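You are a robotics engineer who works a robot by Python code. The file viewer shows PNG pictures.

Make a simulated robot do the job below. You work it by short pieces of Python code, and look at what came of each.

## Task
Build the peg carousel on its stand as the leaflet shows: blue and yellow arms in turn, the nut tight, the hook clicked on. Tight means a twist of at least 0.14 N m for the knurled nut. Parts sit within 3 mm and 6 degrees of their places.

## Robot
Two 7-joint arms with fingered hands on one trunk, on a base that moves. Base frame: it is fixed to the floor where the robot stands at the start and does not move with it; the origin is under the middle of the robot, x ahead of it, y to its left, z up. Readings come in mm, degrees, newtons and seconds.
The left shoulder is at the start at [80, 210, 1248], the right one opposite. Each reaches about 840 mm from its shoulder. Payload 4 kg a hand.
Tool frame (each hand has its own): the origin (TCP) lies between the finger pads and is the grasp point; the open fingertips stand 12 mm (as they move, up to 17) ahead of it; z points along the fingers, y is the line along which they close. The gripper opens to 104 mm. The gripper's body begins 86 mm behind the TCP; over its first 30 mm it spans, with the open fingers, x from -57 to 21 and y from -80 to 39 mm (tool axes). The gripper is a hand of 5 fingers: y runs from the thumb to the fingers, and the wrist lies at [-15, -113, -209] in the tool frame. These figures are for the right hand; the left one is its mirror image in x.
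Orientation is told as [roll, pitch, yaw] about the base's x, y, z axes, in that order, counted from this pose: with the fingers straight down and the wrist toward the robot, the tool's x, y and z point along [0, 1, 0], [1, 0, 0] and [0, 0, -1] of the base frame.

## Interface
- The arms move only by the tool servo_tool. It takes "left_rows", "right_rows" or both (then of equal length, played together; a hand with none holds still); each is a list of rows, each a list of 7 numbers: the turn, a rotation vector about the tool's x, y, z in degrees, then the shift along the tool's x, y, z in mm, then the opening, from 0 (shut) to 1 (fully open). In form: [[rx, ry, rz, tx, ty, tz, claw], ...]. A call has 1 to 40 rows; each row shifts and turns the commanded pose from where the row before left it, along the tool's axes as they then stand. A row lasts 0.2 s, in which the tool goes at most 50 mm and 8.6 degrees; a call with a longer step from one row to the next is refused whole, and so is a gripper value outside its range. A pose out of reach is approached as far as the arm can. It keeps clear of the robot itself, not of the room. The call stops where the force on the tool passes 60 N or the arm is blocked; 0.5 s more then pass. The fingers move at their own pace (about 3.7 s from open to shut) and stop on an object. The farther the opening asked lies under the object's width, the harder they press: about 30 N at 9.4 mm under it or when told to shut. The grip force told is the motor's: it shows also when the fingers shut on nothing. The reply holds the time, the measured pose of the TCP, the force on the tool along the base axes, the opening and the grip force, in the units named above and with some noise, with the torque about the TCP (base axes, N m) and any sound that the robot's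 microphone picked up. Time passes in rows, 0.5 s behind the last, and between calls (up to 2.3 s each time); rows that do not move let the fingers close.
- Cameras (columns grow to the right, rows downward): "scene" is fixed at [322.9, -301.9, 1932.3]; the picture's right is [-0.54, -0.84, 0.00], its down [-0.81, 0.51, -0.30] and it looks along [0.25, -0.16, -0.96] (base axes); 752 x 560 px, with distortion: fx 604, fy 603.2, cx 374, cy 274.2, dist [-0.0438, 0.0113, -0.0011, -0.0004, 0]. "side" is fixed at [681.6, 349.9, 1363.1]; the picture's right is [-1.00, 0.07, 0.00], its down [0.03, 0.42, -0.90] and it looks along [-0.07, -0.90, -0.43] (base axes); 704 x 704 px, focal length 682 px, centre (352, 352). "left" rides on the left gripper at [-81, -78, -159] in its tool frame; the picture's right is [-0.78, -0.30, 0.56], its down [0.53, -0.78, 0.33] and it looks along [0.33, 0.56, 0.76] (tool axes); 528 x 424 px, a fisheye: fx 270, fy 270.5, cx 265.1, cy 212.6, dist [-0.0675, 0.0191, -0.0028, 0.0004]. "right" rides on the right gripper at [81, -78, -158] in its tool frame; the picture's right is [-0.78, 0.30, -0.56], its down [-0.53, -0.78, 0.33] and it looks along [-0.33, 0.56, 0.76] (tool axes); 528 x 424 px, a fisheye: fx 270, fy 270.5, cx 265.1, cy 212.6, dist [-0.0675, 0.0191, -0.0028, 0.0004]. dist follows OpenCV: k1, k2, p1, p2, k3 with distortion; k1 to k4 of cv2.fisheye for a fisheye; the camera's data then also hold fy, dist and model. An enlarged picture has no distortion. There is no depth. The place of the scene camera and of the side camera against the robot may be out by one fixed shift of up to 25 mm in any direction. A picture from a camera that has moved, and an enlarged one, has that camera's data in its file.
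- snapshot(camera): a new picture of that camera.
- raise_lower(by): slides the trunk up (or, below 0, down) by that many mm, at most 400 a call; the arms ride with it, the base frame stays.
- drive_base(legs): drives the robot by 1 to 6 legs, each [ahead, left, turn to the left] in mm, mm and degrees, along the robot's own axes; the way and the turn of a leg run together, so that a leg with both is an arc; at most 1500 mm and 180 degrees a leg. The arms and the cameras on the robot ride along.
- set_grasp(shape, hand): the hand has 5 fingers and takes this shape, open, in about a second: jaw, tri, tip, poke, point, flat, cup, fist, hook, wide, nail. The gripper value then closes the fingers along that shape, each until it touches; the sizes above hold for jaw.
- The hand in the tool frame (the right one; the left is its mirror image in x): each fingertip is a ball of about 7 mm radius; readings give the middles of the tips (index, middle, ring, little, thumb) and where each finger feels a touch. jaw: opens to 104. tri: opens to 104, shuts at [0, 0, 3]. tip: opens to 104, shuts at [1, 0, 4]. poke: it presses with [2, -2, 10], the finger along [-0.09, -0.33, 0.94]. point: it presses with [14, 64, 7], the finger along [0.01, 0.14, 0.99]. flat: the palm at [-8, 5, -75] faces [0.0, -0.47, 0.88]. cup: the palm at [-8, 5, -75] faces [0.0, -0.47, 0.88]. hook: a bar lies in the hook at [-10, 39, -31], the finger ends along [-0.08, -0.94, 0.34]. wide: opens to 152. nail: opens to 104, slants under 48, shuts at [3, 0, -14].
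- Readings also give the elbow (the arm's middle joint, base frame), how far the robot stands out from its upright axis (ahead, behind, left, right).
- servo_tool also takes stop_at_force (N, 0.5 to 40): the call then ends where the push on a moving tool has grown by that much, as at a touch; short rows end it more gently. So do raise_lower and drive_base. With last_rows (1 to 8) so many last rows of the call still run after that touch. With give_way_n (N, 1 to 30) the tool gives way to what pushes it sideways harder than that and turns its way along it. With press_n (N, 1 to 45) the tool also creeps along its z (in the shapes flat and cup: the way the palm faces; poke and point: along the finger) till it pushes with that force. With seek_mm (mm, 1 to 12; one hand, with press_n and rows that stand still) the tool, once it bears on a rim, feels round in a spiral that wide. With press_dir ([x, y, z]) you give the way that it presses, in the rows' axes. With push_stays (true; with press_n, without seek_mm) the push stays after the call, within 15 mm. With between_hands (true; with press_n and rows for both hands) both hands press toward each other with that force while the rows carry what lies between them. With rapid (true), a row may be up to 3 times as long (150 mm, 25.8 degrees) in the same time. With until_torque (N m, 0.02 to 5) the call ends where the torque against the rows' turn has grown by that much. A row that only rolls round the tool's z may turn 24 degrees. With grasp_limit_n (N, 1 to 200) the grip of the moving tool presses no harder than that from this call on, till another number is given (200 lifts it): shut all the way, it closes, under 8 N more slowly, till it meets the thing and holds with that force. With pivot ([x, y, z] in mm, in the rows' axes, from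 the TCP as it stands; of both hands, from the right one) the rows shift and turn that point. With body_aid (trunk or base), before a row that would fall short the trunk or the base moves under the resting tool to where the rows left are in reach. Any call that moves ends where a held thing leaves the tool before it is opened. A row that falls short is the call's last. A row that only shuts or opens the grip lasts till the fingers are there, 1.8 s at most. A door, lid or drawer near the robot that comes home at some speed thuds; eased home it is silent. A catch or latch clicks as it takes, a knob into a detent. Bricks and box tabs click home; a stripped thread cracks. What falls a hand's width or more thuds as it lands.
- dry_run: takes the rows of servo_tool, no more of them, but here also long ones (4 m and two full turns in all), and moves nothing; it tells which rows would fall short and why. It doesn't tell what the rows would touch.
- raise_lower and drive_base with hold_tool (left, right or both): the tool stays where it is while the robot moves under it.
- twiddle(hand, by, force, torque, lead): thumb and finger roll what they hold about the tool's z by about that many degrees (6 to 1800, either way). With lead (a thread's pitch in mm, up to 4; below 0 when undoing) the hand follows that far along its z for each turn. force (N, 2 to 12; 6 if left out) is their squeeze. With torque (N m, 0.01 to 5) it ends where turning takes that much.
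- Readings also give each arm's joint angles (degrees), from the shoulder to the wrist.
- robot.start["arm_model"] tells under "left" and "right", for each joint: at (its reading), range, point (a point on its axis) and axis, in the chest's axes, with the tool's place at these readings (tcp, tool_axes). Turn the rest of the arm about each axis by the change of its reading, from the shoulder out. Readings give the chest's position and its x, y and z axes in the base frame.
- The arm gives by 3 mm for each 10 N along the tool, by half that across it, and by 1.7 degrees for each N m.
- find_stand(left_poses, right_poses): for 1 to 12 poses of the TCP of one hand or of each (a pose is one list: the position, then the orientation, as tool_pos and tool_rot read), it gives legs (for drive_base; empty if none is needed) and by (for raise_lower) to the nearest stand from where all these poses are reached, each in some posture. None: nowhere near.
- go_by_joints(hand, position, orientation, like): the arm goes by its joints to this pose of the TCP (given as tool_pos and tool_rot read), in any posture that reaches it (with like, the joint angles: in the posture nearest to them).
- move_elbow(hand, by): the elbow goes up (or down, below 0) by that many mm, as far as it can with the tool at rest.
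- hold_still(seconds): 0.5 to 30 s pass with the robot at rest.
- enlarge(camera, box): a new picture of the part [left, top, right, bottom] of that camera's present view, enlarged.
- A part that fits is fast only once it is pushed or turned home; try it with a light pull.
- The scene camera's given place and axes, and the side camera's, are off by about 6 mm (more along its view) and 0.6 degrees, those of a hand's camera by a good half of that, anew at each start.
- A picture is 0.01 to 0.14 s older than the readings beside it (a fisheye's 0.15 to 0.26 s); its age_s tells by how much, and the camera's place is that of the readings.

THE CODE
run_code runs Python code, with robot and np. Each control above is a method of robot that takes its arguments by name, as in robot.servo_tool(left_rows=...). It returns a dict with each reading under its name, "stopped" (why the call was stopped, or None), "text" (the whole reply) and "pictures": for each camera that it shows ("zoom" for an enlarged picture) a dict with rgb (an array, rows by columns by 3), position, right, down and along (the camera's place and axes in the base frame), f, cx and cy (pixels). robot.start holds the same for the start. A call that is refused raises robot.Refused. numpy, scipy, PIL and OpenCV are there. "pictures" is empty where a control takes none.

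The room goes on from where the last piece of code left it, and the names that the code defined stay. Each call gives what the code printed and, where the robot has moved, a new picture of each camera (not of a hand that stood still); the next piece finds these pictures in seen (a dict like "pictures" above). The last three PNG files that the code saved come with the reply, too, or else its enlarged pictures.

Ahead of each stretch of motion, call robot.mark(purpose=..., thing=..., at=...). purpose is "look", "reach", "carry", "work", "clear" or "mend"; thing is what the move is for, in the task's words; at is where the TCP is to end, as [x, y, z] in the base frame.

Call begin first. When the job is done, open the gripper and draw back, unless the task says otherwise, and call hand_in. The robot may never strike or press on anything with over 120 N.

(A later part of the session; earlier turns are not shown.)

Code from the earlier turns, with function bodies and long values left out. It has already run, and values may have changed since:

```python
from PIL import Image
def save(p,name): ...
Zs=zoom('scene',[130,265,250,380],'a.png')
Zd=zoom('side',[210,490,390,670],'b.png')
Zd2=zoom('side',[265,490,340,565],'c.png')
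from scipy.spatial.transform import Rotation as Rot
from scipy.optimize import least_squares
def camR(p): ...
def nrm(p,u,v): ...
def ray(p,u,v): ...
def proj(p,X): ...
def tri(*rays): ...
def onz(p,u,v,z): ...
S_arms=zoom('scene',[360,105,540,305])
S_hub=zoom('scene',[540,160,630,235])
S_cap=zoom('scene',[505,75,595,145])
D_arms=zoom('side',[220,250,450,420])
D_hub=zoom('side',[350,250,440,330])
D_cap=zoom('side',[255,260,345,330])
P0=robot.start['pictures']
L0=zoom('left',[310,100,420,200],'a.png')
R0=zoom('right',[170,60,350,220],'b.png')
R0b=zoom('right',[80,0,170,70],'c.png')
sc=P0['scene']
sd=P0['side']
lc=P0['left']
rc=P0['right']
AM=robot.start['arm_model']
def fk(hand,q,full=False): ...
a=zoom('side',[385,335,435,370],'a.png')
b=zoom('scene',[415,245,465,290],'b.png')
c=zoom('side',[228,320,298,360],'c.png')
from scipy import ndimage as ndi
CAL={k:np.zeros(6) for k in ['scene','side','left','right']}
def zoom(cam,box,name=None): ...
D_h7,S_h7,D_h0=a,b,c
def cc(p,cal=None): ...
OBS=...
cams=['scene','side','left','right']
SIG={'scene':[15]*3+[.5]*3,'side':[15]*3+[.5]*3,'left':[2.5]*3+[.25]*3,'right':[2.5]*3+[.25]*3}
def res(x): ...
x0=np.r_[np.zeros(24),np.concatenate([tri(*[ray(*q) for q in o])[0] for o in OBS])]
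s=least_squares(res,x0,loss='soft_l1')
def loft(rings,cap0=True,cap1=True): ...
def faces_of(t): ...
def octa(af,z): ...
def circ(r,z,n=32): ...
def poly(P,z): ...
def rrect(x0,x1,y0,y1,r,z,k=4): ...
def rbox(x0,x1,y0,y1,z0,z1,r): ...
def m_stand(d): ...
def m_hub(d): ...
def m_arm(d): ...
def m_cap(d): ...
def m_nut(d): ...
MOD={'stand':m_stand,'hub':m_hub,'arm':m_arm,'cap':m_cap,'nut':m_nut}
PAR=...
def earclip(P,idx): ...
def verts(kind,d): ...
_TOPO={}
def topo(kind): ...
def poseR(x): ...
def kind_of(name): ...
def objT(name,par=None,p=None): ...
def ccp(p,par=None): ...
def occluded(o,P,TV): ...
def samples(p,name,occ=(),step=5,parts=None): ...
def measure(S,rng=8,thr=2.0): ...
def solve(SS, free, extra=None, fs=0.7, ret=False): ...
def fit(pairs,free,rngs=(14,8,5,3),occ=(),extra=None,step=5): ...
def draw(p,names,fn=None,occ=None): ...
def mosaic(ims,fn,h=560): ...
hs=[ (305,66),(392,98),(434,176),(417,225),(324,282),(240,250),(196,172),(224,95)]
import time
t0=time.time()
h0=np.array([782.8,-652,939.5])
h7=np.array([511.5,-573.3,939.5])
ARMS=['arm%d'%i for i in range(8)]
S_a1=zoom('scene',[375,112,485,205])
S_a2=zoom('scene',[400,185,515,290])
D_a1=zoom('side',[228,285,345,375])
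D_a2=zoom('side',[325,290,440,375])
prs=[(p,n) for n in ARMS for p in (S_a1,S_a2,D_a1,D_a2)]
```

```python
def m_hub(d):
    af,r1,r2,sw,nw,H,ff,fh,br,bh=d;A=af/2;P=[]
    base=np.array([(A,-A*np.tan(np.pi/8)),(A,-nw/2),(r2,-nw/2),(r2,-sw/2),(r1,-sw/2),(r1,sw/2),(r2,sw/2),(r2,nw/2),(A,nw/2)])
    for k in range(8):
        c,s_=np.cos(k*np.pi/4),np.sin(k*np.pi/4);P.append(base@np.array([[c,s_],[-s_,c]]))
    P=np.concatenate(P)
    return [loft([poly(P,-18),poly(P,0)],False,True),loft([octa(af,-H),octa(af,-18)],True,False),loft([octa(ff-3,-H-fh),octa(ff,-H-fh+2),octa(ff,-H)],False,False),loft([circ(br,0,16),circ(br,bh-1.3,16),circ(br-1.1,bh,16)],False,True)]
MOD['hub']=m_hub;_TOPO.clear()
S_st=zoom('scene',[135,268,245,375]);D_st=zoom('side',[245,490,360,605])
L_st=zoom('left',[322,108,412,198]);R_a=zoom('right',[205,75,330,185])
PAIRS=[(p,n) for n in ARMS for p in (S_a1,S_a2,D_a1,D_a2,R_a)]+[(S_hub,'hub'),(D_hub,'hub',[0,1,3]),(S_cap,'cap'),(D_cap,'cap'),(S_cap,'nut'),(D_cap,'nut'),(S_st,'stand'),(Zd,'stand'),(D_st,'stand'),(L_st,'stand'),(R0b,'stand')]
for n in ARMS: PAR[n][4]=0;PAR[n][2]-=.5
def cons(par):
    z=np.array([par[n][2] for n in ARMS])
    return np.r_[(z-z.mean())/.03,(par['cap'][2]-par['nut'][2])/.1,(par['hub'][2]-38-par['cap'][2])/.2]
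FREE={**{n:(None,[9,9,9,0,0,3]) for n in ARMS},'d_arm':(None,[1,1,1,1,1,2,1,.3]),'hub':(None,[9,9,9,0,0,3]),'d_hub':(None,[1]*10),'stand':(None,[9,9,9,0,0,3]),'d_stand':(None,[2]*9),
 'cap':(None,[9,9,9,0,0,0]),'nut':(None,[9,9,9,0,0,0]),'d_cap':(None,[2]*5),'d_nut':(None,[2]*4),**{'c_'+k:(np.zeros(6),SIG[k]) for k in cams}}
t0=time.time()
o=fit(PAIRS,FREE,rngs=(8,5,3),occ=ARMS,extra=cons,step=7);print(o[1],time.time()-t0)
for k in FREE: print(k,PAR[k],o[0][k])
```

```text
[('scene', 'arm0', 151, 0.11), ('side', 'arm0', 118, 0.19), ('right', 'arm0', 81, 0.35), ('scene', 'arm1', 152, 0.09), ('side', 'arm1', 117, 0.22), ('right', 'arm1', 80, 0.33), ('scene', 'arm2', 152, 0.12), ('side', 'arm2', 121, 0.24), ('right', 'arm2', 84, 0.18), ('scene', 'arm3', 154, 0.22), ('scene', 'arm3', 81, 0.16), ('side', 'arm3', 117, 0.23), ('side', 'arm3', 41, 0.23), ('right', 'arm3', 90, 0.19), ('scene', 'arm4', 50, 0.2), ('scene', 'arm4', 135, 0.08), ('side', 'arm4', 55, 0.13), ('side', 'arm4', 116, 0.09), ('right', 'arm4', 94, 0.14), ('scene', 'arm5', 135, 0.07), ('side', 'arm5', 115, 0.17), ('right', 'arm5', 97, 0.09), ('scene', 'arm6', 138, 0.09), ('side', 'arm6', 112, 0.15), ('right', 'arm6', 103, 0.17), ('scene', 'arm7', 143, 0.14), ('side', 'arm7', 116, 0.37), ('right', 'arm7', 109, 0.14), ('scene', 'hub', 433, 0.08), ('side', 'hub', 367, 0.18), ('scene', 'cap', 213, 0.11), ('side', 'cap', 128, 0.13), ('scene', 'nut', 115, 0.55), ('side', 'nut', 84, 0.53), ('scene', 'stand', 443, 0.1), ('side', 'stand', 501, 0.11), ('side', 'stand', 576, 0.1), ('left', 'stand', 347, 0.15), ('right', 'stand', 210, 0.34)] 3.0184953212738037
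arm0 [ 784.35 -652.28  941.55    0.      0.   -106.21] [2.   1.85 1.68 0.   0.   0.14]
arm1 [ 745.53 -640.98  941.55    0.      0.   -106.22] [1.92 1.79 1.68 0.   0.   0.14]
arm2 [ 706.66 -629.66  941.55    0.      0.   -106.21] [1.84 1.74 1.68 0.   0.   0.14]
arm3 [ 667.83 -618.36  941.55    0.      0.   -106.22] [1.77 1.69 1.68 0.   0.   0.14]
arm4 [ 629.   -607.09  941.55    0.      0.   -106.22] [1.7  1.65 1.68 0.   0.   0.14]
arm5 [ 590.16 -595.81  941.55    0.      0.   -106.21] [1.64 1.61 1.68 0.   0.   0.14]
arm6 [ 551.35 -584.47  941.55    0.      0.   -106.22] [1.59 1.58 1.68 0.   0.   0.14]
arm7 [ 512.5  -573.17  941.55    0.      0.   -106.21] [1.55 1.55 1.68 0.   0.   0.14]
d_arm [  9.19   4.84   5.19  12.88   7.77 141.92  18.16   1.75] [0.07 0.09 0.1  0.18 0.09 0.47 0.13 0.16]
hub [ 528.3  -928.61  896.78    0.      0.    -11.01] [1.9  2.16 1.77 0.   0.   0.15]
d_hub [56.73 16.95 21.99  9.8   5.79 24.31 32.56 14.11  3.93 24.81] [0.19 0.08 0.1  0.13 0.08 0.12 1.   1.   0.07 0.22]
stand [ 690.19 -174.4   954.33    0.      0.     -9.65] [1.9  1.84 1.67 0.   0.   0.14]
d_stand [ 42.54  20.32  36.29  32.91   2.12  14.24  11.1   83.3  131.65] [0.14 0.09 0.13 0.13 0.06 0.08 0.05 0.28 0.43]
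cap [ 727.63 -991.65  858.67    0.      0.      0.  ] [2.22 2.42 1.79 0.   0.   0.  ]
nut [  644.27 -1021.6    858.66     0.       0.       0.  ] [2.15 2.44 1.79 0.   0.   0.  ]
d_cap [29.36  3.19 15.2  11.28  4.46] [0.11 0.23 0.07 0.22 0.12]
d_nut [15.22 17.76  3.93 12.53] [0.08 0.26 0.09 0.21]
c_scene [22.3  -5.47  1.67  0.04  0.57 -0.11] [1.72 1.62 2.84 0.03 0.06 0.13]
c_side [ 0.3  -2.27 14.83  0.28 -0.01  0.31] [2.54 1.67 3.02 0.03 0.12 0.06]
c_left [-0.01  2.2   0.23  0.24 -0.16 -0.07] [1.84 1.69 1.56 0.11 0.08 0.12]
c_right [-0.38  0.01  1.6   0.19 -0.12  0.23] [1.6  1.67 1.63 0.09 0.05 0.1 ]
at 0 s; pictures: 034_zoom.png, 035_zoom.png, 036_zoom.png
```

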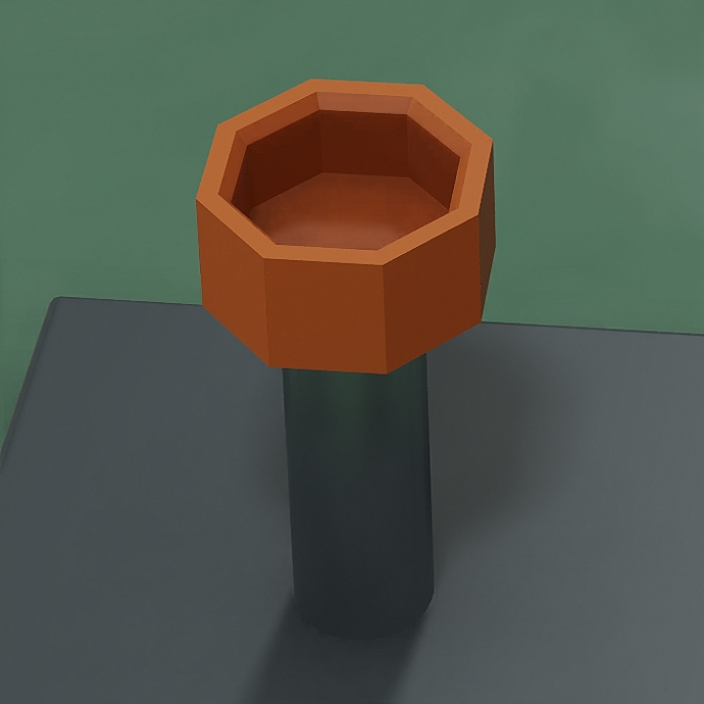

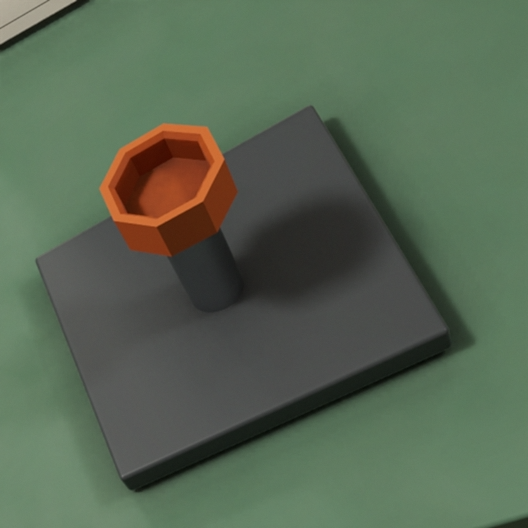

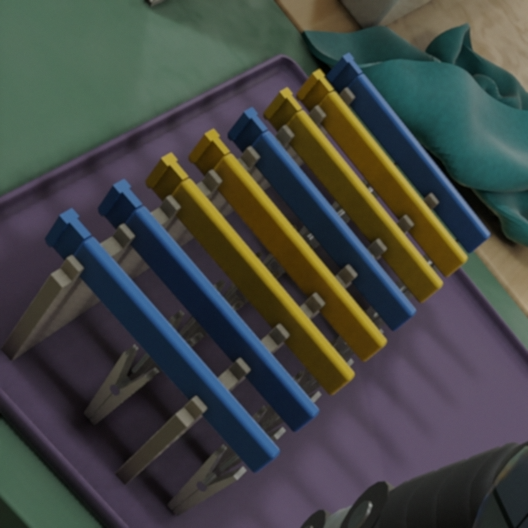

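```python
def cons(par):
    z=np.array([par[n][2] for n in ARMS])
    return np.r_[(z-z.mean())/.03,(par['cap'][2]-par['nut'][2])/.1,(par['hub'][2]-38-par['cap'][2])/.2,(np.linalg.norm(par['arm0'][:2]-par['arm7'][:2])-280)/.15]
o=fit(PAIRS,FREE,rngs=(5,3,3),occ=ARMS,extra=cons,step=7)
for k in FREE: print(k,PAR[k])
for h in ['left','right']:
    T=np.array(robot.start[h+'_fingertips']);B=np.array([[0,1,0],[1,0,0],[0,0,-1.]])
    print(h,proj(ccp(sc),T@B.T+robot.start[h+'_tool_pos']).round(1).tolist(),proj(ccp(sd),T@B.T+robot.start[h+'_tool_pos']).round(1).tolist())
B0=np.array([[0,1,0],[1,0,0],[0,0,-1.]])
def Rrpy(r): return Rot.from_euler('xyz',r,degrees=True).as_matrix()@B0
def rpy(R): return Rot.from_matrix(R@B0.T).as_euler('xyz',degrees=True)
def Rz(a): return Rot.from_euler('z',a,degrees=True).as_matrix()
def ik(hand,P,R,q0,it=60):
    q=np.array(q0,float);rg=np.array(AM[hand]['range']);mid=rg.mean(1);hw=(rg[:,1]-rg[:,0])/2
    for i in range(it):
        p,r,pts,ax=fk(hand,q,True);e=np.r_[P-p,200*Rot.from_matrix(R@r.T).as_rotvec()]
        J=np.r_[np.cross(ax,p-pts).T,200*ax.T]*np.pi/180
        Ji=J.T@np.linalg.inv(J@J.T+0.02*np.eye(6));z=(q-mid)/hw
        dq=Ji@e+((np.eye(7)-np.linalg.pinv(J)@J)@(-12*z**5) if i<it-6 else 0)
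        q=np.clip(q+dq*min(1,15/(np.abs(dq).max()+1e-9)),rg[:,0],rg[:,1])
    return q,np.linalg.norm(e),pts
TH=-16.4;UW=Rz(TH)
def test(base,zc,poses,q0,hand='right'):
    c=UW@[base[0],base[1],zc];Rb=Rz(base[2]);q=q0
    for nm,P,y in poses:
        q,e,pts=ik(hand,Rb.T@(P-c),Rb.T@Rrpy([0,0,y]),q)
        print('%-8s'%nm,round(y),round(e,1),q.round(),'elbow',(UW.T@(Rb@pts[3]+c)).round(),'d',round(np.linalg.norm(pts[5]-pts[1])))
GX=55
def pickP(i): a=PAR['arm%d'%i];return a[:3]+Rz(a[5])@[GX,0,-4]
def placeP(dl,dz=0): return PAR['stand'][:3]+Rz(-99.65+dl)@[19.3+GX,0,20+dz]
poses=[('hub',PAR['hub'][:3]-[0,0,8],-11),('a0',pickP(0),-16),('a0up',pickP(0)+[0,0,90],-16),('a7',pickP(7),-16)]+[('pl%d'%d,placeP(d,30),-9.65+d) for d in [0,-45,-90,-135,-45,0,45,90,135,180,225]]
q0=robot.start['right_joint angles']
for base,zc in [((290,0,TH),1300),((290,0,TH),1400)]:
    print(base,zc);test(base,zc,poses,q0)
```

```text
arm0 [ 780.48 -650.07  945.08    0.      0.   -106.19]
arm1 [ 742.08 -638.9   945.08    0.      0.   -106.21]
arm2 [ 703.63 -627.7   945.08    0.      0.   -106.2 ]
arm3 [ 665.21 -616.52  945.08    0.      0.   -106.21]
arm4 [ 626.8  -605.39  945.08    0.      0.   -106.21]
arm5 [ 588.38 -594.23  945.08    0.      0.   -106.21]
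arm6 [ 549.98 -583.02  945.08    0.      0.   -106.21]
arm7 [ 511.57 -571.85  945.08    0.      0.   -106.22]
d_arm [  9.09   4.79   5.13  12.68   7.69 140.4   17.97   1.74]
hub [ 527.21 -923.49  900.78    0.      0.    -11.  ]
d_hub [56.13 16.77 21.76  9.7   5.73 24.04 32.56 14.11  3.89 24.61]
stand [ 687.28 -177.3   957.72    0.      0.     -9.65]
d_stand [ 42.08  20.1   35.89  32.55   2.1   14.08  10.98  82.37 130.22]
cap [ 724.37 -985.73  862.47    0.      0.      0.  ]
nut [  641.95 -1015.44   862.47     0.       0.       0.  ]
d_cap [29.06  3.86 15.04 11.86  4.41]
d_nut [15.05 18.2   3.89 12.41]
c_scene [22.82 -5.18  8.89  0.03  0.57 -0.11]
c_side [ 2.55 -4.98 23.09  0.29 -0.02  0.31]
c_left [ 2.68  0.36 -0.12  0.27 -0.14 -0.06]
c_right [-0.52 -2.89  2.8   0.2  -0.13  0.23]
left [[91.9, 445.2], [79.1, 451.0], [65.4, 458.3], [47.2, 467.0], [129.1, 533.0]] [[568.6, 376.2], [574.5, 390.9], [585.5, 399.5], [605.1, 382.8], [748.0, 373.2]]
right [[581.6, 342.8], [590.7, 335.5], [601.3, 328.9], [616.0, 320.9], [639.2, 413.5]] [[561.4, 217.4], [556.6, 215.3], [553.4, 210.1], [552.4, 195.6], [636.3, 213.8]]
(290, 0, -16.4) 1300
hub      -11 215.1 [ 57.  87. -20.   2.  68. -56. -99.] elbow [ 518. -463. 1251.] d 599
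a0       -16 0.0 [ 43.  56. -36.  42.  44. -58. -24.] elbow [ 535. -381. 1121.] d 545
a0up     -16 0.0 [ 46.  63. -40.  50.  47. -68. -17.] elbow [ 539. -406. 1153.] d 528
a7       -16 0.0 [ 65.  14.  -9. 101.  32. -92. -49.] elbow [ 389. -259. 1005.] d 351
pl0      -10 0.0 [ 13.  21. -49. 116.  -2. -98.  30.] elbow [ 458. -245. 1016.] d 285
pl-45    -55 0.0 [ -76.   23.   32.  109.  -54. -112.   55.] elbow [ 383. -108. 1017.] d 316
pl-90    -100 0.0 [ -97.   74.   90.   84. -111.  -93.   96.] elbow [ 311.   76. 1217.] d 419
pl-135   -145 0.0 [ -75.   85.  100.   55. -111. -110.  147.] elbow [ 426.   86. 1276.] d 515
pl-45    -55 0.0 [-106.   80.  101.  109. -100.  -53.   42.] elbow [ 270.   72. 1249.] d 316
pl0      -10 0.0 [-89.  74. 100. 116. -47. -59. -42.] elbow [ 352.   81. 1220.] d 285
pl45     35 0.0 [-65.  73.  93.  98. -36. -87. -86.] elbow [ 470.   61. 1213.] d 362
pl90     80 0.0 [ -52.   82.   97.   70.  -52.  -98. -116.] elbow [ 537.   37. 1261.] d 470
pl135    125 0.0 [ -47.   85.  101.   42.  -69. -106. -137.] elbow [ 559.   23. 1277.] d 545
pl180    170 0.0 [ -53.   87.  108.   34.  -95. -113. -166.] elbow [ 531.   44. 1289.] d 561
pl225    215 117.6 [ -60.  107.  147.   57. -161.  -91. -172.] elbow [ 498.   43. 1404.] d 509
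(290, 0, -16.4) 1400
hub      -11 358.5 [  57.   81.  -16.    2.   71.  -49. -108.] elbow [ 526. -457. 1346.] d 599
a0       -16 0.0 [ 37.  54. -31.  22.  48. -43. -38.] elbow [ 550. -357. 1213.] d 581
a0up     -16 0.0 [ 42.  55. -34.  41.  43. -57. -26.] elbow [ 536. -376. 1217.] d 548
a7       -16 0.0 [ 59.   8.  -2.  88.  32. -76. -60.] elbow [ 378. -226. 1101.] d 404
pl0      -10 0.0 [ 26.   5. -58. 106. -11. -75.  26.] elbow [ 376. -231. 1101.] d 328
pl-45    -55 0.0 [ -24.   10.  -29.  100.  -33. -106.   81.] elbow [ 405. -203. 1102.] d 355
pl-90    -100 0.0 [ -95.   48.   75.   75.  -82. -102.  104.] elbow [ 331.   10. 1197.] d 450
pl-135   -145 0.0 [ -71.   72.   98.   44.  -99. -105.  153.] elbow [ 441.   69. 1310.] d 540
pl-45    -55 0.0 [-101.   76.  119.  100. -100.  -37.   52.] elbow [ 293.   76. 1334.] d 355
pl0      -10 0.0 [-89.  66. 116. 106. -31. -46. -48.] elbow [ 354.   70. 1285.] d 328
pl45     35 0.0 [-66.  41.  81.  90.  -6. -82. -69.] elbow [ 428.  -24. 1171.] d 397
pl90     80 0.0 [-41.  45.  50.  61.   4. -98. -94.] elbow [ 513.  -63. 1181.] d 497
pl135    125 0.0 [ -29.   56.   14.   30.   21. -104. -117.] elbow [ 574.  -87. 1219.] d 569
pl180    170 0.0 [ -30.   64.  -41.   19.   59. -109. -142.] elbow [ 602.  -86. 1257.] d 585
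pl225    215 0.0 [ -25.   73. -100.   44.   97. -106. -161.] elbow [ 638. -107. 1315.] d 540
at 0 s; pictures: none, as the robot has not moved
```

```python
def rows_of(P,R,poses,cl=1.0):
    rows=[]
    for i,(p,r) in enumerate(poses):
        c=cl[i] if np.ndim(cl) else cl
        rows.append([float(x) for x in np.r_[Rot.from_matrix(R.T@r).as_rotvec(degrees=True),R.T@(p-P),c]]);P,R=p,r
    return rows
st=robot.start
def dry(base,zc,poses,hand='right'):
    c=UW@[base[0],base[1],zc-1248];Rb=Rz(base[2])
    ps=[(Rb.T@(P-c),Rb.T@Rrpy([0,0,y])) for P,y in poses]
    return robot.dry_run(**{hand+'_rows':rows_of(np.array(st[hand+'_tool_pos']),Rrpy(st[hand+'_tool_rot']),ps)})
def armseq(i,d):
    up=np.array([0,0,100]);a=pickP(i);b=placeP(d)
    return [(a+up,-16),(a,-16),(a+up,-16),((a+b)/2+up,-13+d/2),(b+[0,0,70],-9.65+d),(b,-9.65+d)]
t0=time.time()
for d in [0,90,180,-90,-135,225]:
    r=dry((290,-120,TH+25),1350,armseq(0,d));print(d,r['text'])
print(r.keys(),time.time()-t0)
```

```text
0 every row is in reach
right fingertips at the last pose, as now bent (base frame): [[474.0, -128.0, 873.0], [469.0, -145.0, 872.0], [464.0, -161.0, 876.0], [457.0, -175.0, 895.0], [361.0, -98.0, 874.0]]
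90 every row is in reach
right fingertips at the last pose, as now bent (base frame): [[523.0, -12.0, 873.0], [539.0, -16.0, 872.0], [556.0, -21.0, 876.0], [569.0, -28.0, 895.0], [492.0, -125.0, 874.0]]
180 right hand would fall short: row 5, 6 (row 5: the arm would meet the other arm; short by 48.0 mm and 15.0 degrees; another posture of the arm reaches the last pose; with body_aid the robot looks for a place from which the rows are in reach)
right fingertips at the last pose, as now bent (base frame): [[406.0, 38.0, 873.0], [411.0, 54.0, 872.0], [416.0, 70.0, 876.0], [422.0, 84.0, 895.0], [519.0, 7.0, 874.0]]
-90 right hand would fall short: row 5, 6 (row 5: the arm would meet the other arm; short by 163.0 mm and 24.0 degrees; another posture of the arm reaches the last pose; with body_aid the robot looks for a place from which the rows are in reach)
right fingertips at the last pose, as now bent (base frame): [[357.0, -79.0, 873.0], [340.0, -75.0, 872.0], [324.0, -69.0, 876.0], [311.0, -63.0, 895.0], [388.0, 34.0, 874.0]]
-135 right hand would fall short: row 5, 6 (row 5: the arm would meet the other arm; short by 224.0 mm and 48.0 degrees; another posture of the arm reaches the last pose; with body_aid the robot looks for a place from which the rows are in reach)
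right fingertips at the last pose, as now bent (base frame): [[357.0, -11.0, 873.0], [349.0, 4.0, 872.0], [341.0, 19.0, 876.0], [336.0, 34.0, 895.0], [459.0, 47.0, 874.0]]
225 right hand would fall short: row 5, 6 (row 5: the arm would meet the other arm; short by 102.0 mm and 40.0 degrees; another posture of the arm reaches the last pose; with body_aid the robot looks for a place from which the rows are in reach)
right fingertips at the last pose, as now bent (base frame): [[357.0, -11.0, 873.0], [349.0, 4.0, 872.0], [341.0, 19.0, 876.0], [336.0, 34.0, 895.0], [459.0, 47.0, 874.0]]
dict_keys(['stopped', 'text', 'right hand would fall short', 'right fingertips at the last pose, as now bent (base frame)', 'pictures']) 4.317943572998047
at 0 s; pictures: scene, side
```

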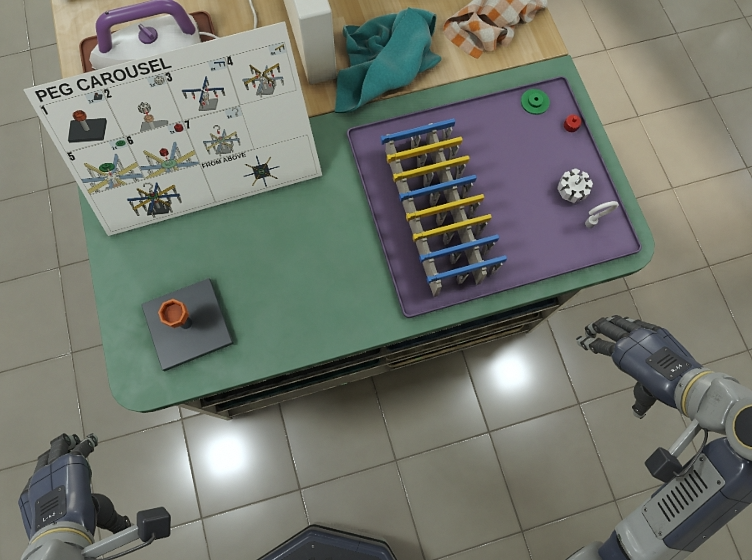

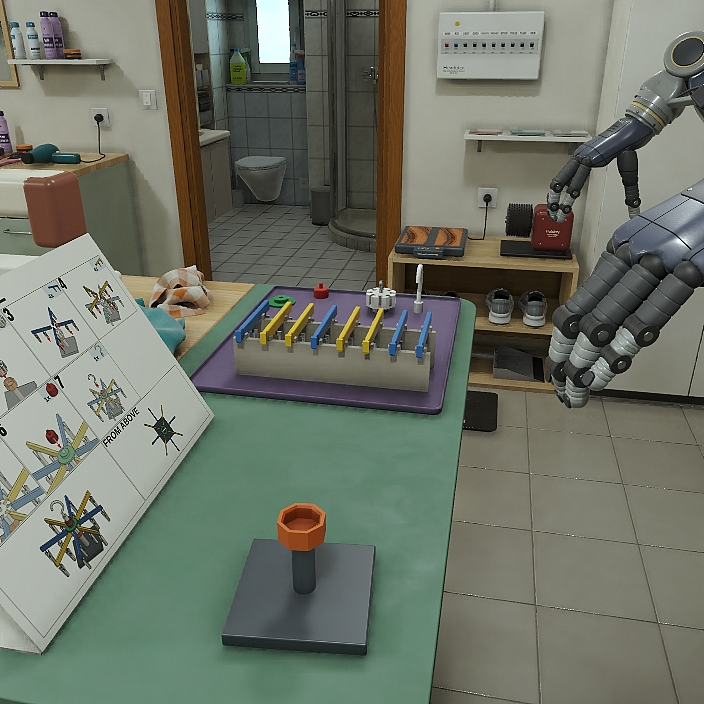

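```python
LP=np.array([220,430,1100.]);LR=Rrpy([0,0,20])
def dry(base,zc,poses):
    c=UW@[base[0],base[1],zc-1248];Rb=Rz(base[2])
    ps=[(Rb.T@(P-c),Rb.T@Rrpy([0,0,y])) for P,y in poses]
    rr=[[0,0,0,0,0,0,1.]]+rows_of(np.array(st['right_tool_pos']),Rrpy(st['right_tool_rot']),ps)
    ll=rows_of(np.array(st['left_tool_pos']),Rrpy(st['left_tool_rot']),[(LP,LR)]*len(rr))
    r=robot.dry_run(left_rows=ll,right_rows=rr)
    return ' | '.join(l[:170] for l in r['text'].split('\n') if 'fingertips' not in l)
for base,zc in [((290,-120,TH+25),1350),((290,0,TH),1350)]:
  print(base,zc)
  for d in [90,135,180,225,-90,-135,-180]:
    print(d,dry(base,zc,armseq(0,d)))
```

```text
(290, -120, 8.600000000000001) 1350
90 left hand would fall short: row 1, 2, 3, 4, 5, 6, 7 (row 1: the arm would meet the robot's body; short by 196.0 mm and 7.0 degrees; another posture of the arm reaches the
135 left hand would fall short: row 1, 2, 3, 4, 5, 6, 7 (row 1: the arm would meet the robot's body; short by 196.0 mm and 7.0 degrees; another posture of the arm reaches the
180 left hand would fall short: row 1, 2, 3, 4, 5, 6, 7 (row 1: the arm would meet the robot's body; short by 196.0 mm and 7.0 degrees; another posture of the arm reaches the
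225 left hand would fall short: row 1, 2, 3, 4, 5, 6, 7 (row 1: the arm would meet the robot's body; short by 196.0 mm and 7.0 degrees; another posture of the arm reaches the
-90 left hand would fall short: row 1, 2, 3, 4, 5, 6, 7 (row 1: the arm would meet the robot's body; short by 196.0 mm and 7.0 degrees; another posture of the arm reaches the
-135 left hand would fall short: row 1, 2, 3, 4, 5, 6, 7 (row 1: the arm would meet the robot's body; short by 196.0 mm and 7.0 degrees; another posture of the arm reaches the
-180 left hand would fall short: row 1, 2, 3, 4, 5, 6, 7 (row 1: the arm would meet the robot's body; short by 196.0 mm and 7.0 degrees; another posture of the arm reaches the | right hand would fall short: row 6, 7 (row 6: joint 6, 7 at its end (1 is at the shoulder); short by 73.0 mm and 21.0 degrees; another posture of the arm reaches the last
(290, 0, -16.4) 1350
90 left hand would fall short: row 1, 2, 3, 4, 5, 6, 7 (row 1: the arm would meet the robot's body; short by 196.0 mm and 7.0 degrees; another posture of the arm reaches the
135 left hand would fall short: row 1, 2, 3, 4, 5, 6, 7 (row 1: the arm would meet the robot's body; short by 196.0 mm and 7.0 degrees; another posture of the arm reaches the
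180 left hand would fall short: row 1, 2, 3, 4, 5, 6, 7 (row 1: the arm would meet the robot's body; short by 196.0 mm and 7.0 degrees; another posture of the arm reaches the
225 left hand would fall short: row 1, 2, 3, 4, 5, 6, 7 (row 1: the arm would meet the robot's body; short by 196.0 mm and 7.0 degrees; another posture of the arm reaches the
-90 left hand would fall short: row 1, 2, 3, 4, 5, 6, 7 (row 1: the arm would meet the robot's body; short by 196.0 mm and 7.0 degrees; another posture of the arm reaches the
-135 left hand would fall short: row 1, 2, 3, 4, 5, 6, 7 (row 1: the arm would meet the robot's body; short by 196.0 mm and 7.0 degrees; another posture of the arm reaches the
-180 left hand would fall short: row 1, 2, 3, 4, 5, 6, 7 (row 1: the arm would meet the robot's body; short by 196.0 mm and 7.0 degrees; another posture of the arm reaches the | right hand would fall short: row 6, 7 (row 6: joint 6, 7 at its end (1 is at the shoulder); short by 56.0 mm and 16.0 degrees; another posture of the arm reaches the last
at 0 s; pictures: scene, side
```

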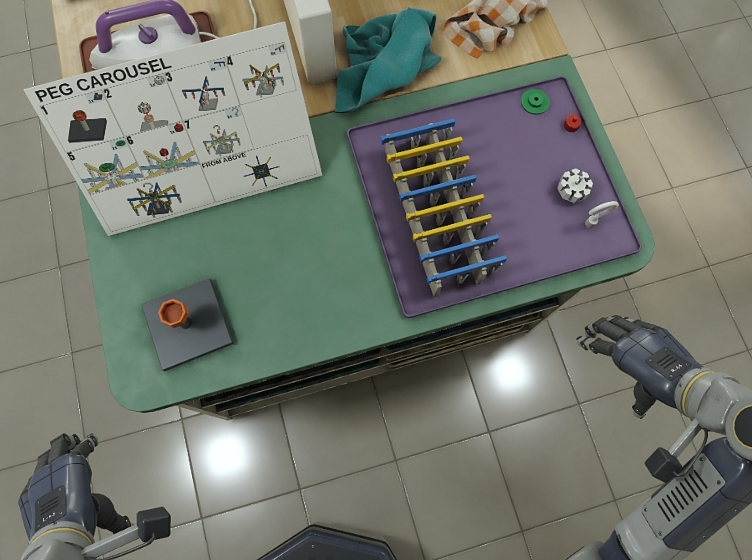

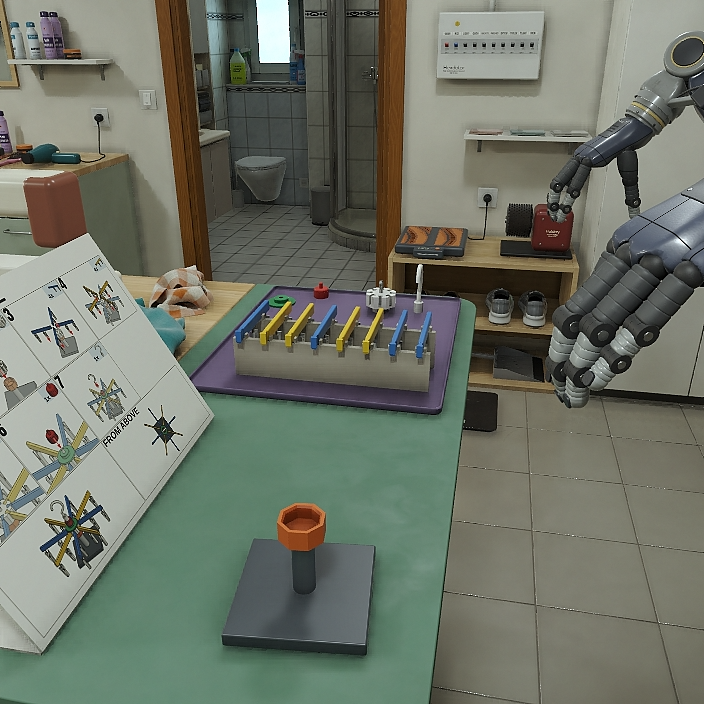

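```python
A_,B_=ccp(S_hub),ccp(D_hub)
hb,_=tri(ray(A_,438,448),ray(B_,537,444));print('hook sleeve top',hb,_,UW.T@(hb-PAR['hub'][:3]))
ht,_=tri(ray(A_,417,396),ray(B_,533,292));print('hook tip',ht,_,UW.T@(ht-hb))
print('sleeve bottom',tri(ray(A_,410,477),ray(B_,535,520)))
nrmv=np.cross(ht-hb,[0,0,1]);nrmv/=np.linalg.norm(nrmv);dv=np.cross([0,0,1],nrmv);print(np.degrees(np.arctan2(dv[1],dv[0])))
for uv in [(441,443),(462,420),(490,405),(530,387),(580,364),(606,340),(608,325),(580,323),(540,331),(490,350),(445,373),(417,396)]:
    o,d=ray(A_,*uv);X=o+d*((hb-o)@nrmv)/(d@nrmv);print(uv,round((X-hb)@dv,1),round(X[2]-862.5,1),proj(B_,X)[0])
a=zoom('side',[535,20,704,240],'a.png');b=zoom('scene',[565,300,752,500],'b.png');c=zoom('side',[535,180,704,420],'c.png')
```

```text
hook sleeve top [ 454.18 -913.2   883.1 ] [0.19, 0.19] [-72.96 -10.75 -17.68]
hook tip [ 460.98 -890.03  931.44] [0.03, 0.03] [-0.02 24.14 48.34]
sleeve bottom (array([ 454.16, -913.45,  862.67]), [0.07, 0.07])
73.65533146375648
(441, 443) 0.3 23.6 [538.02 433.37]
(462, 420) 0.5 38.7 [540.1  376.85]
(490, 405) -4.5 45.0 [543.44 346.24]
(530, 387) -12.7 51.0 [548.27 312.58]
(580, 364) -22.7 58.9 [554.18 269.92]
(606, 340) -23.6 72.8 [556.7 215.8]
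(608, 325) -19.2 84.4 [556.35 176.67]
(580, 323) -8.8 92.0 [552.51 160.02]
(540, 331) 2.4 94.2 [547.42 165.02]
(490, 350) 13.5 90.0 [541.32 195.57]
(445, 373) 21.7 81.4 [535.95 239.67]
(417, 396) 24.2 69.0 [532.87 291.62]
at 0 s; pictures: a.png, b.png, c.png
```

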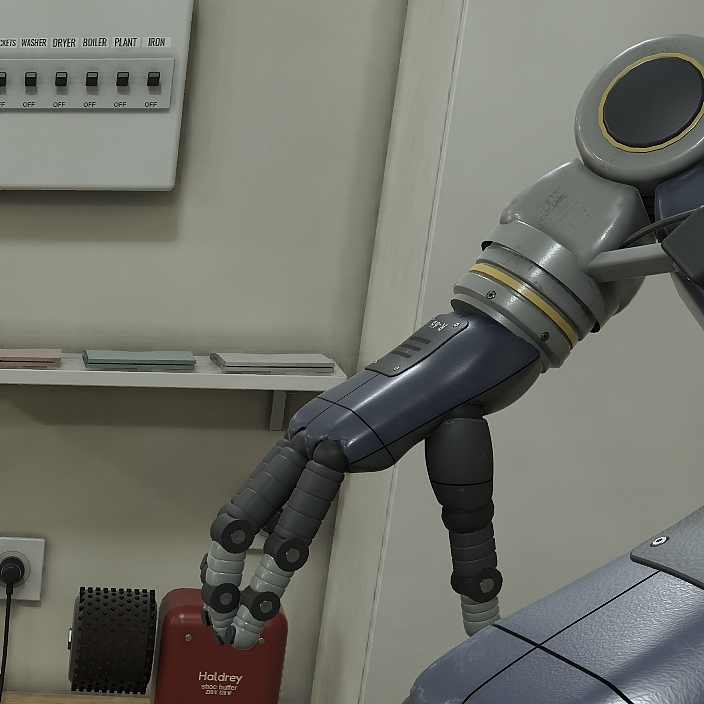

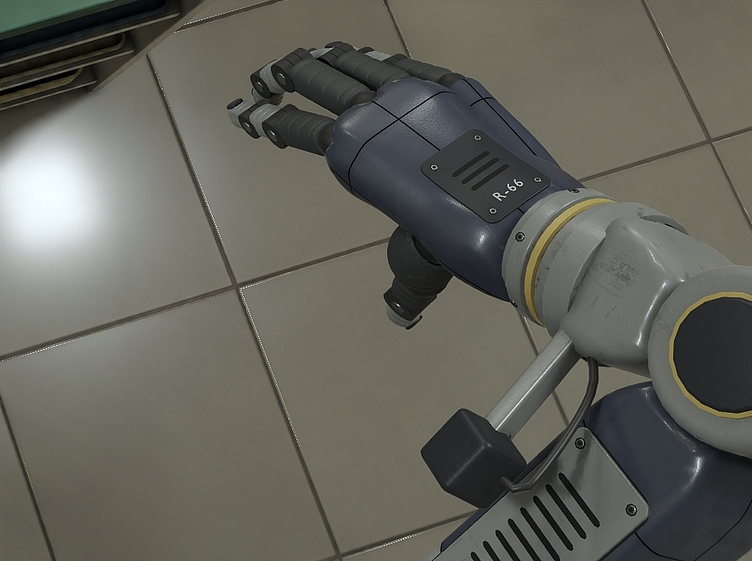

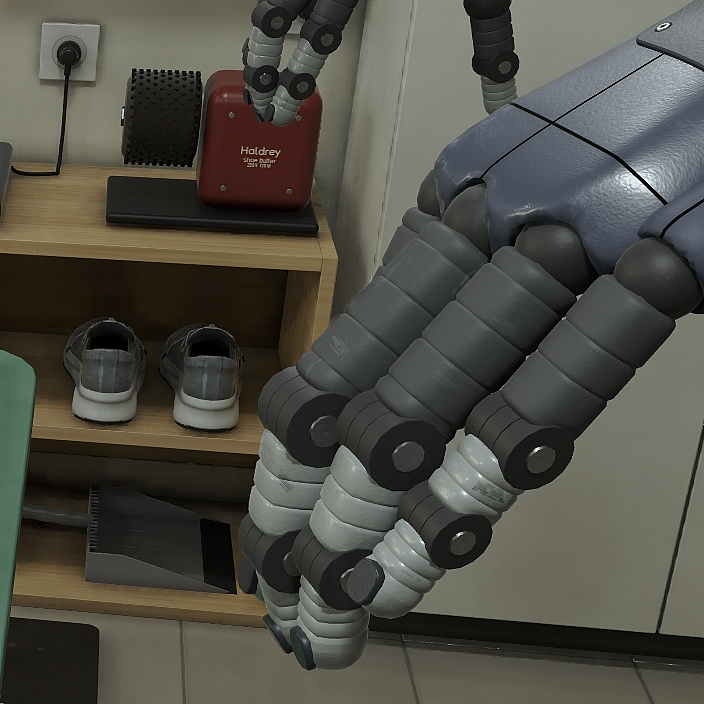

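```python
HOOK=np.array([454.2,-913.3,862.5])
LP=np.array([290,590,1020.]);LR=Rrpy([0,0,35]);LM=np.array([500,280,1080.]);LMR=Rrpy([0,0,18])
def dry(base,zc,poses):
    c=UW@[base[0],base[1],zc-1248];Rb=Rz(base[2])
    ps=[(Rb.T@(P-c),Rb.T@Rrpy([0,0,y])) for P,y in poses]
    rr=[[0,0,0,0,0,0,1.]]*2+rows_of(np.array(st['right_tool_pos']),Rrpy(st['right_tool_rot']),ps)
    ll=rows_of(np.array(st['left_tool_pos']),Rrpy(st['left_tool_rot']),[(LM,LMR)]+[(LP,LR)]*(len(rr)-1))
    r=robot.dry_run(left_rows=ll,right_rows=rr)
    return ' | '.join(l[:150] for l in r['text'].split('\n') if 'fingertips' not in l)
Z=np.array([0,0,1.]);ST=PAR['stand'][:3]
for base,zc in [((290,-180,TH+35),1310),((290,-200,TH+45),1320)]:
  print(base,zc)
  for i,d in [(0,0),(3,90),(6,180),(7,-90),(1,45),(2,135),(4,-45),(5,-135),(5,225)]:
    print(i,d,dry(base,zc,armseq(i,d)))
  for nm,P,y in [('hub',PAR['hub'][:3]-5*Z,-56),('cap',PAR['cap'][:3]+15*Z,-50),('nut',PAR['nut'][:3]+14*Z,-50),('hook',HOOK+50*Z,-16)]:
    print(nm,dry(base,zc,[(P+120*Z,y),(P,y),(P+150*Z,y),(ST+120*Z,-10),(ST+30*Z,-10)]))
  test(base,zc,[('cap',PAR['cap'][:3]+15*Z,-50)]+poses[1:4]+poses[9:],q0)
```

```text
(290, -180, 18.6) 1310
0 0 every row is in reach
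3 90 every row is in reach
6 180 right hand would fall short: row 6, 7, 8 (row 6: joint 1, 6 at its end (1 is at the shoulder); short by 252.0 mm and 85.0 degrees; another posture of 
7 -90 right hand would fall short: row 3, 4, 5, 6, 7, 8 (row 3: joint 1, 6 at its end (1 is at the shoulder); short by 164.0 mm and 20.0 degrees; another po
1 45 every row is in reach
2 135 every row is in reach
4 -45 right hand would fall short: row 6 (row 6: joint 6 at its end (1 is at the shoulder); short by 15.0 mm and 1.0 degrees; another posture of the arm rea
5 -135 right hand would fall short: row 6, 7, 8 (row 6: the arm would meet the robot's body; short by 181.0 mm and 43.0 degrees; another posture of the arm r
5 225 right hand would fall short: row 6, 7 (row 6: joint 1, 6 at its end (1 is at the shoulder); short by 211.0 mm and 90.0 degrees; another posture of the
hub every row is in reach
cap every row is in reach
nut every row is in reach
hook right hand would fall short: row 6, 7 (row 6: joint 1, 6 at its end (1 is at the shoulder); short by 664.0 mm and 5.0 degrees; another posture of the 
cap      -50 0.0 [ 80.  65. -17.   6.  26. -35. -16.] elbow [ 656. -496. 1167.] d 597
a0       -16 0.0 [ 62.  25.  -2.  85.  16. -76. -25.] elbow [ 570. -356. 1031.] d 417
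a0up     -16 0.0 [ 60.  34.   2.  91.  15. -91. -22.] elbow [ 611. -368. 1051.] d 391
a7       -16 0.0 [ 42. -24.  48. 125.  45. -82. -45.] elbow [ 344. -274. 1041.] d 242
pl0      -10 0.0 [  12.   15.  -41.  117.  -22. -106.   48.] elbow [ 538. -292. 1017.] d 280
pl45     35 0.0 [ 33.  23. -43. 109.  18. -88.   2.] elbow [ 578. -315. 1029.] d 315
pl90     80 0.0 [ 39.  52. -63.  84.  67. -75. -32.] elbow [ 701. -340. 1118.] d 418
pl135    125 0.0 [ 20.  68. -70.  56.  96. -84. -77.] elbow [ 744. -255. 1191.] d 512
pl180    170 0.0 [   1.   76.  -78.   37.  106. -102. -115.] elbow [ 726. -162. 1234.] d 557
pl225    215 0.0 [  -6.   81.  -96.   45.  109. -110. -143.] elbow [ 712. -128. 1268.] d 538
(290, -200, 28.6) 1320
0 0 every row is in reach
3 90 every row is in reach
6 180 right hand would fall short: row 3, 6, 7, 8 (row 3: joint 1, 6 at its end (1 is at the shoulder); short by 161.0 mm and 26.0 degrees; another posture 
7 -90 right hand would fall short: row 3, 4, 5, 6, 7, 8 (row 3: joint 1, 6 at its end (1 is at the shoulder); short by 214.0 mm and 30.0 degrees; another po
1 45 every row is in reach
2 135 every row is in reach
4 -45 right hand would fall short: row 6, 7, 8 (row 6: the arm would meet the robot's body; short by 89.0 mm and 8.0 degrees; another posture of the arm rea
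5 -135 right hand would fall short: row 6, 7, 8 (row 6: the arm would meet the robot's body; short by 192.0 mm and 46.0 degrees; another posture of the arm r
5 225 right hand would fall short: row 6, 7, 8 (row 6: joint 1, 6 at its end (1 is at the shoulder); short by 234.0 mm and 101.0 degrees; another posture of
hub right hand would fall short: row 6, 7 (row 6: the arm would meet the robot's body; short by 388.0 mm and 23.0 degrees; another posture of the arm reac
cap every row is in reach
nut every row is in reach
hook right hand would fall short: row 3, 6, 7 (row 3: joint 1, 6 at its end (1 is at the shoulder); short by 217.0 mm and 26.0 degrees; another posture of 
cap      -50 0.0 [ 92.  64.  -8.   5.  21. -34. -21.] elbow [ 669. -485. 1173.] d 598
a0       -16 0.0 [ 62.  23.  16.  86.  14. -77. -33.] elbow [ 589. -316. 1037.] d 411
a0up     -16 0.0 [ 59.  33.  21.  93.   9. -93. -32.] elbow [ 636. -319. 1058.] d 383
a7       -16 0.0 [ 45. -31.  55. 122.  52. -76. -46.] elbow [ 330. -275. 1068.] d 254
pl0      -10 0.0 [ 93. -37. -90. 120. -51. -78.  15.] elbow [ 355. -171. 1082.] d 264
pl45     35 109.2 [107. -44. -91. 116. -18. -87. -52.] elbow [ 377. -117. 1105.] d 284
pl90     80 265.9 [ 107.  -58.  -92.  103.  -23. -112. -105.] elbow [ 356.  -78. 1160.] d 342
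pl135    125 286.9 [ 107.  -66.  -92.   83.  -45. -115. -141.] elbow [ 346.  -60. 1197.] d 423
pl180    170 245.8 [ 107.  -66.  -94.   65.  -65. -115. -170.] elbow [ 346.  -60. 1197.] d 483
pl225    215 127.3 [ 107.  -66. -100.   65.  -77. -115. -172.] elbow [ 347.  -60. 1195.] d 484
at 0 s; pictures: scene, side
```

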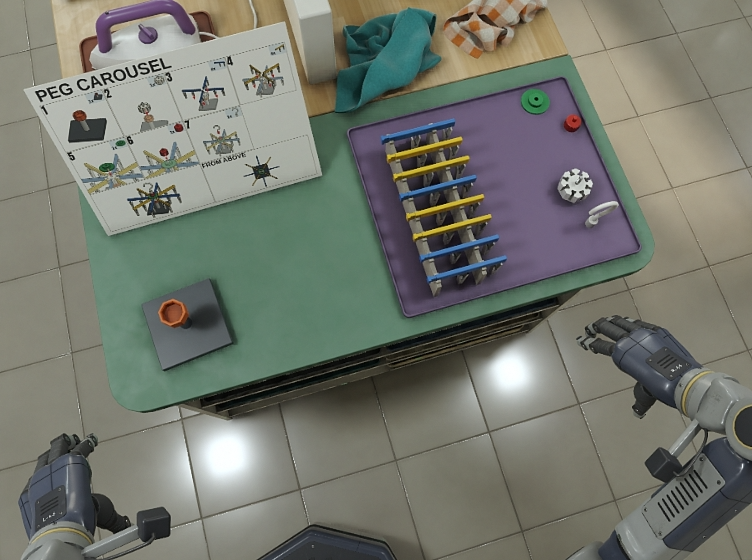

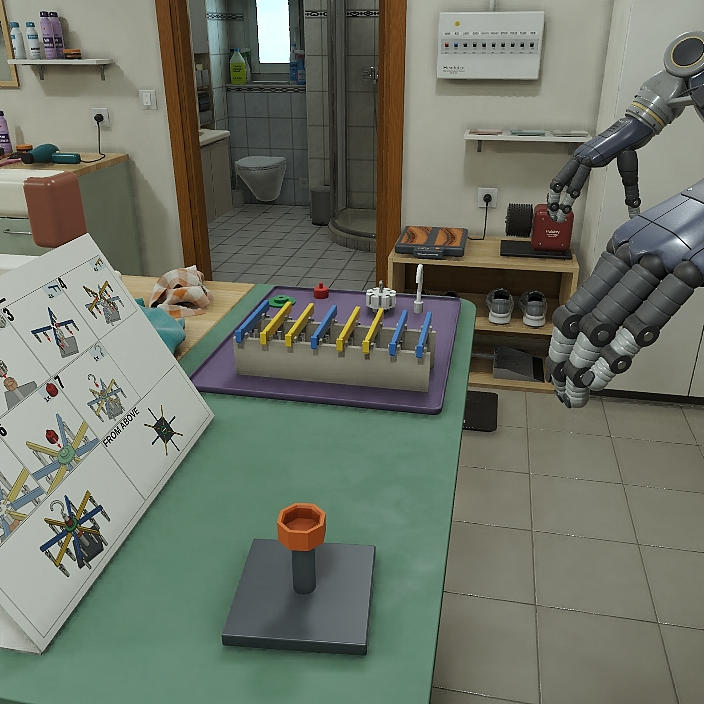

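```python
for base,zc in [((290,-70,TH+20),1400),((290,-50,TH+14),1390)]:
  print(base,zc)
  for i,d in [(7,0),(6,90),(3,180),(0,180),(0,-90),(3,-90),(5,45),(4,135),(4,-45),(1,-135),(2,-135),(1,225)]:
    s_=armseq(i,d);print(i,d,dry(base,zc,s_+s_[::-1][1:4]))
  for nm,P,y in [('hub',PAR['hub'][:3]-5*Z,-56)]:
    print(nm,dry(base,zc,[(P+120*Z,y),(P,y),(P+150*Z,y),(ST+120*Z,-10),(ST+30*Z,-10)]))
```

```text
(290, -70, 3.6000000000000014) 1400
7 0 every row is in reach
6 90 every row is in reach
3 180 every row is in reach
0 180 every row is in reach
0 -90 every row is in reach
3 -90 every row is in reach
5 45 every row is in reach
4 135 every row is in reach
4 -45 every row is in reach
1 -135 every row is in reach
2 -135 every row is in reach
1 225 every row is in reach
hub every row is in reach
(290, -50, -2.3999999999999986) 1390
7 0 every row is in reach
6 90 every row is in reach
3 180 every row is in reach
0 180 every row is in reach
0 -90 every row is in reach
3 -90 right hand would fall short: row 7 (row 7: joint 6 at its end (1 is at the shoulder); short by 196.0 mm and 33.0 degrees; another posture of the arm r
5 45 every row is in reach
4 135 every row is in reach
4 -45 every row is in reach
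1 -135 every row is in reach
2 -135 every row is in reach
1 225 every row is in reach
hub every row is in reach
at 0 s; pictures: scene, side
```

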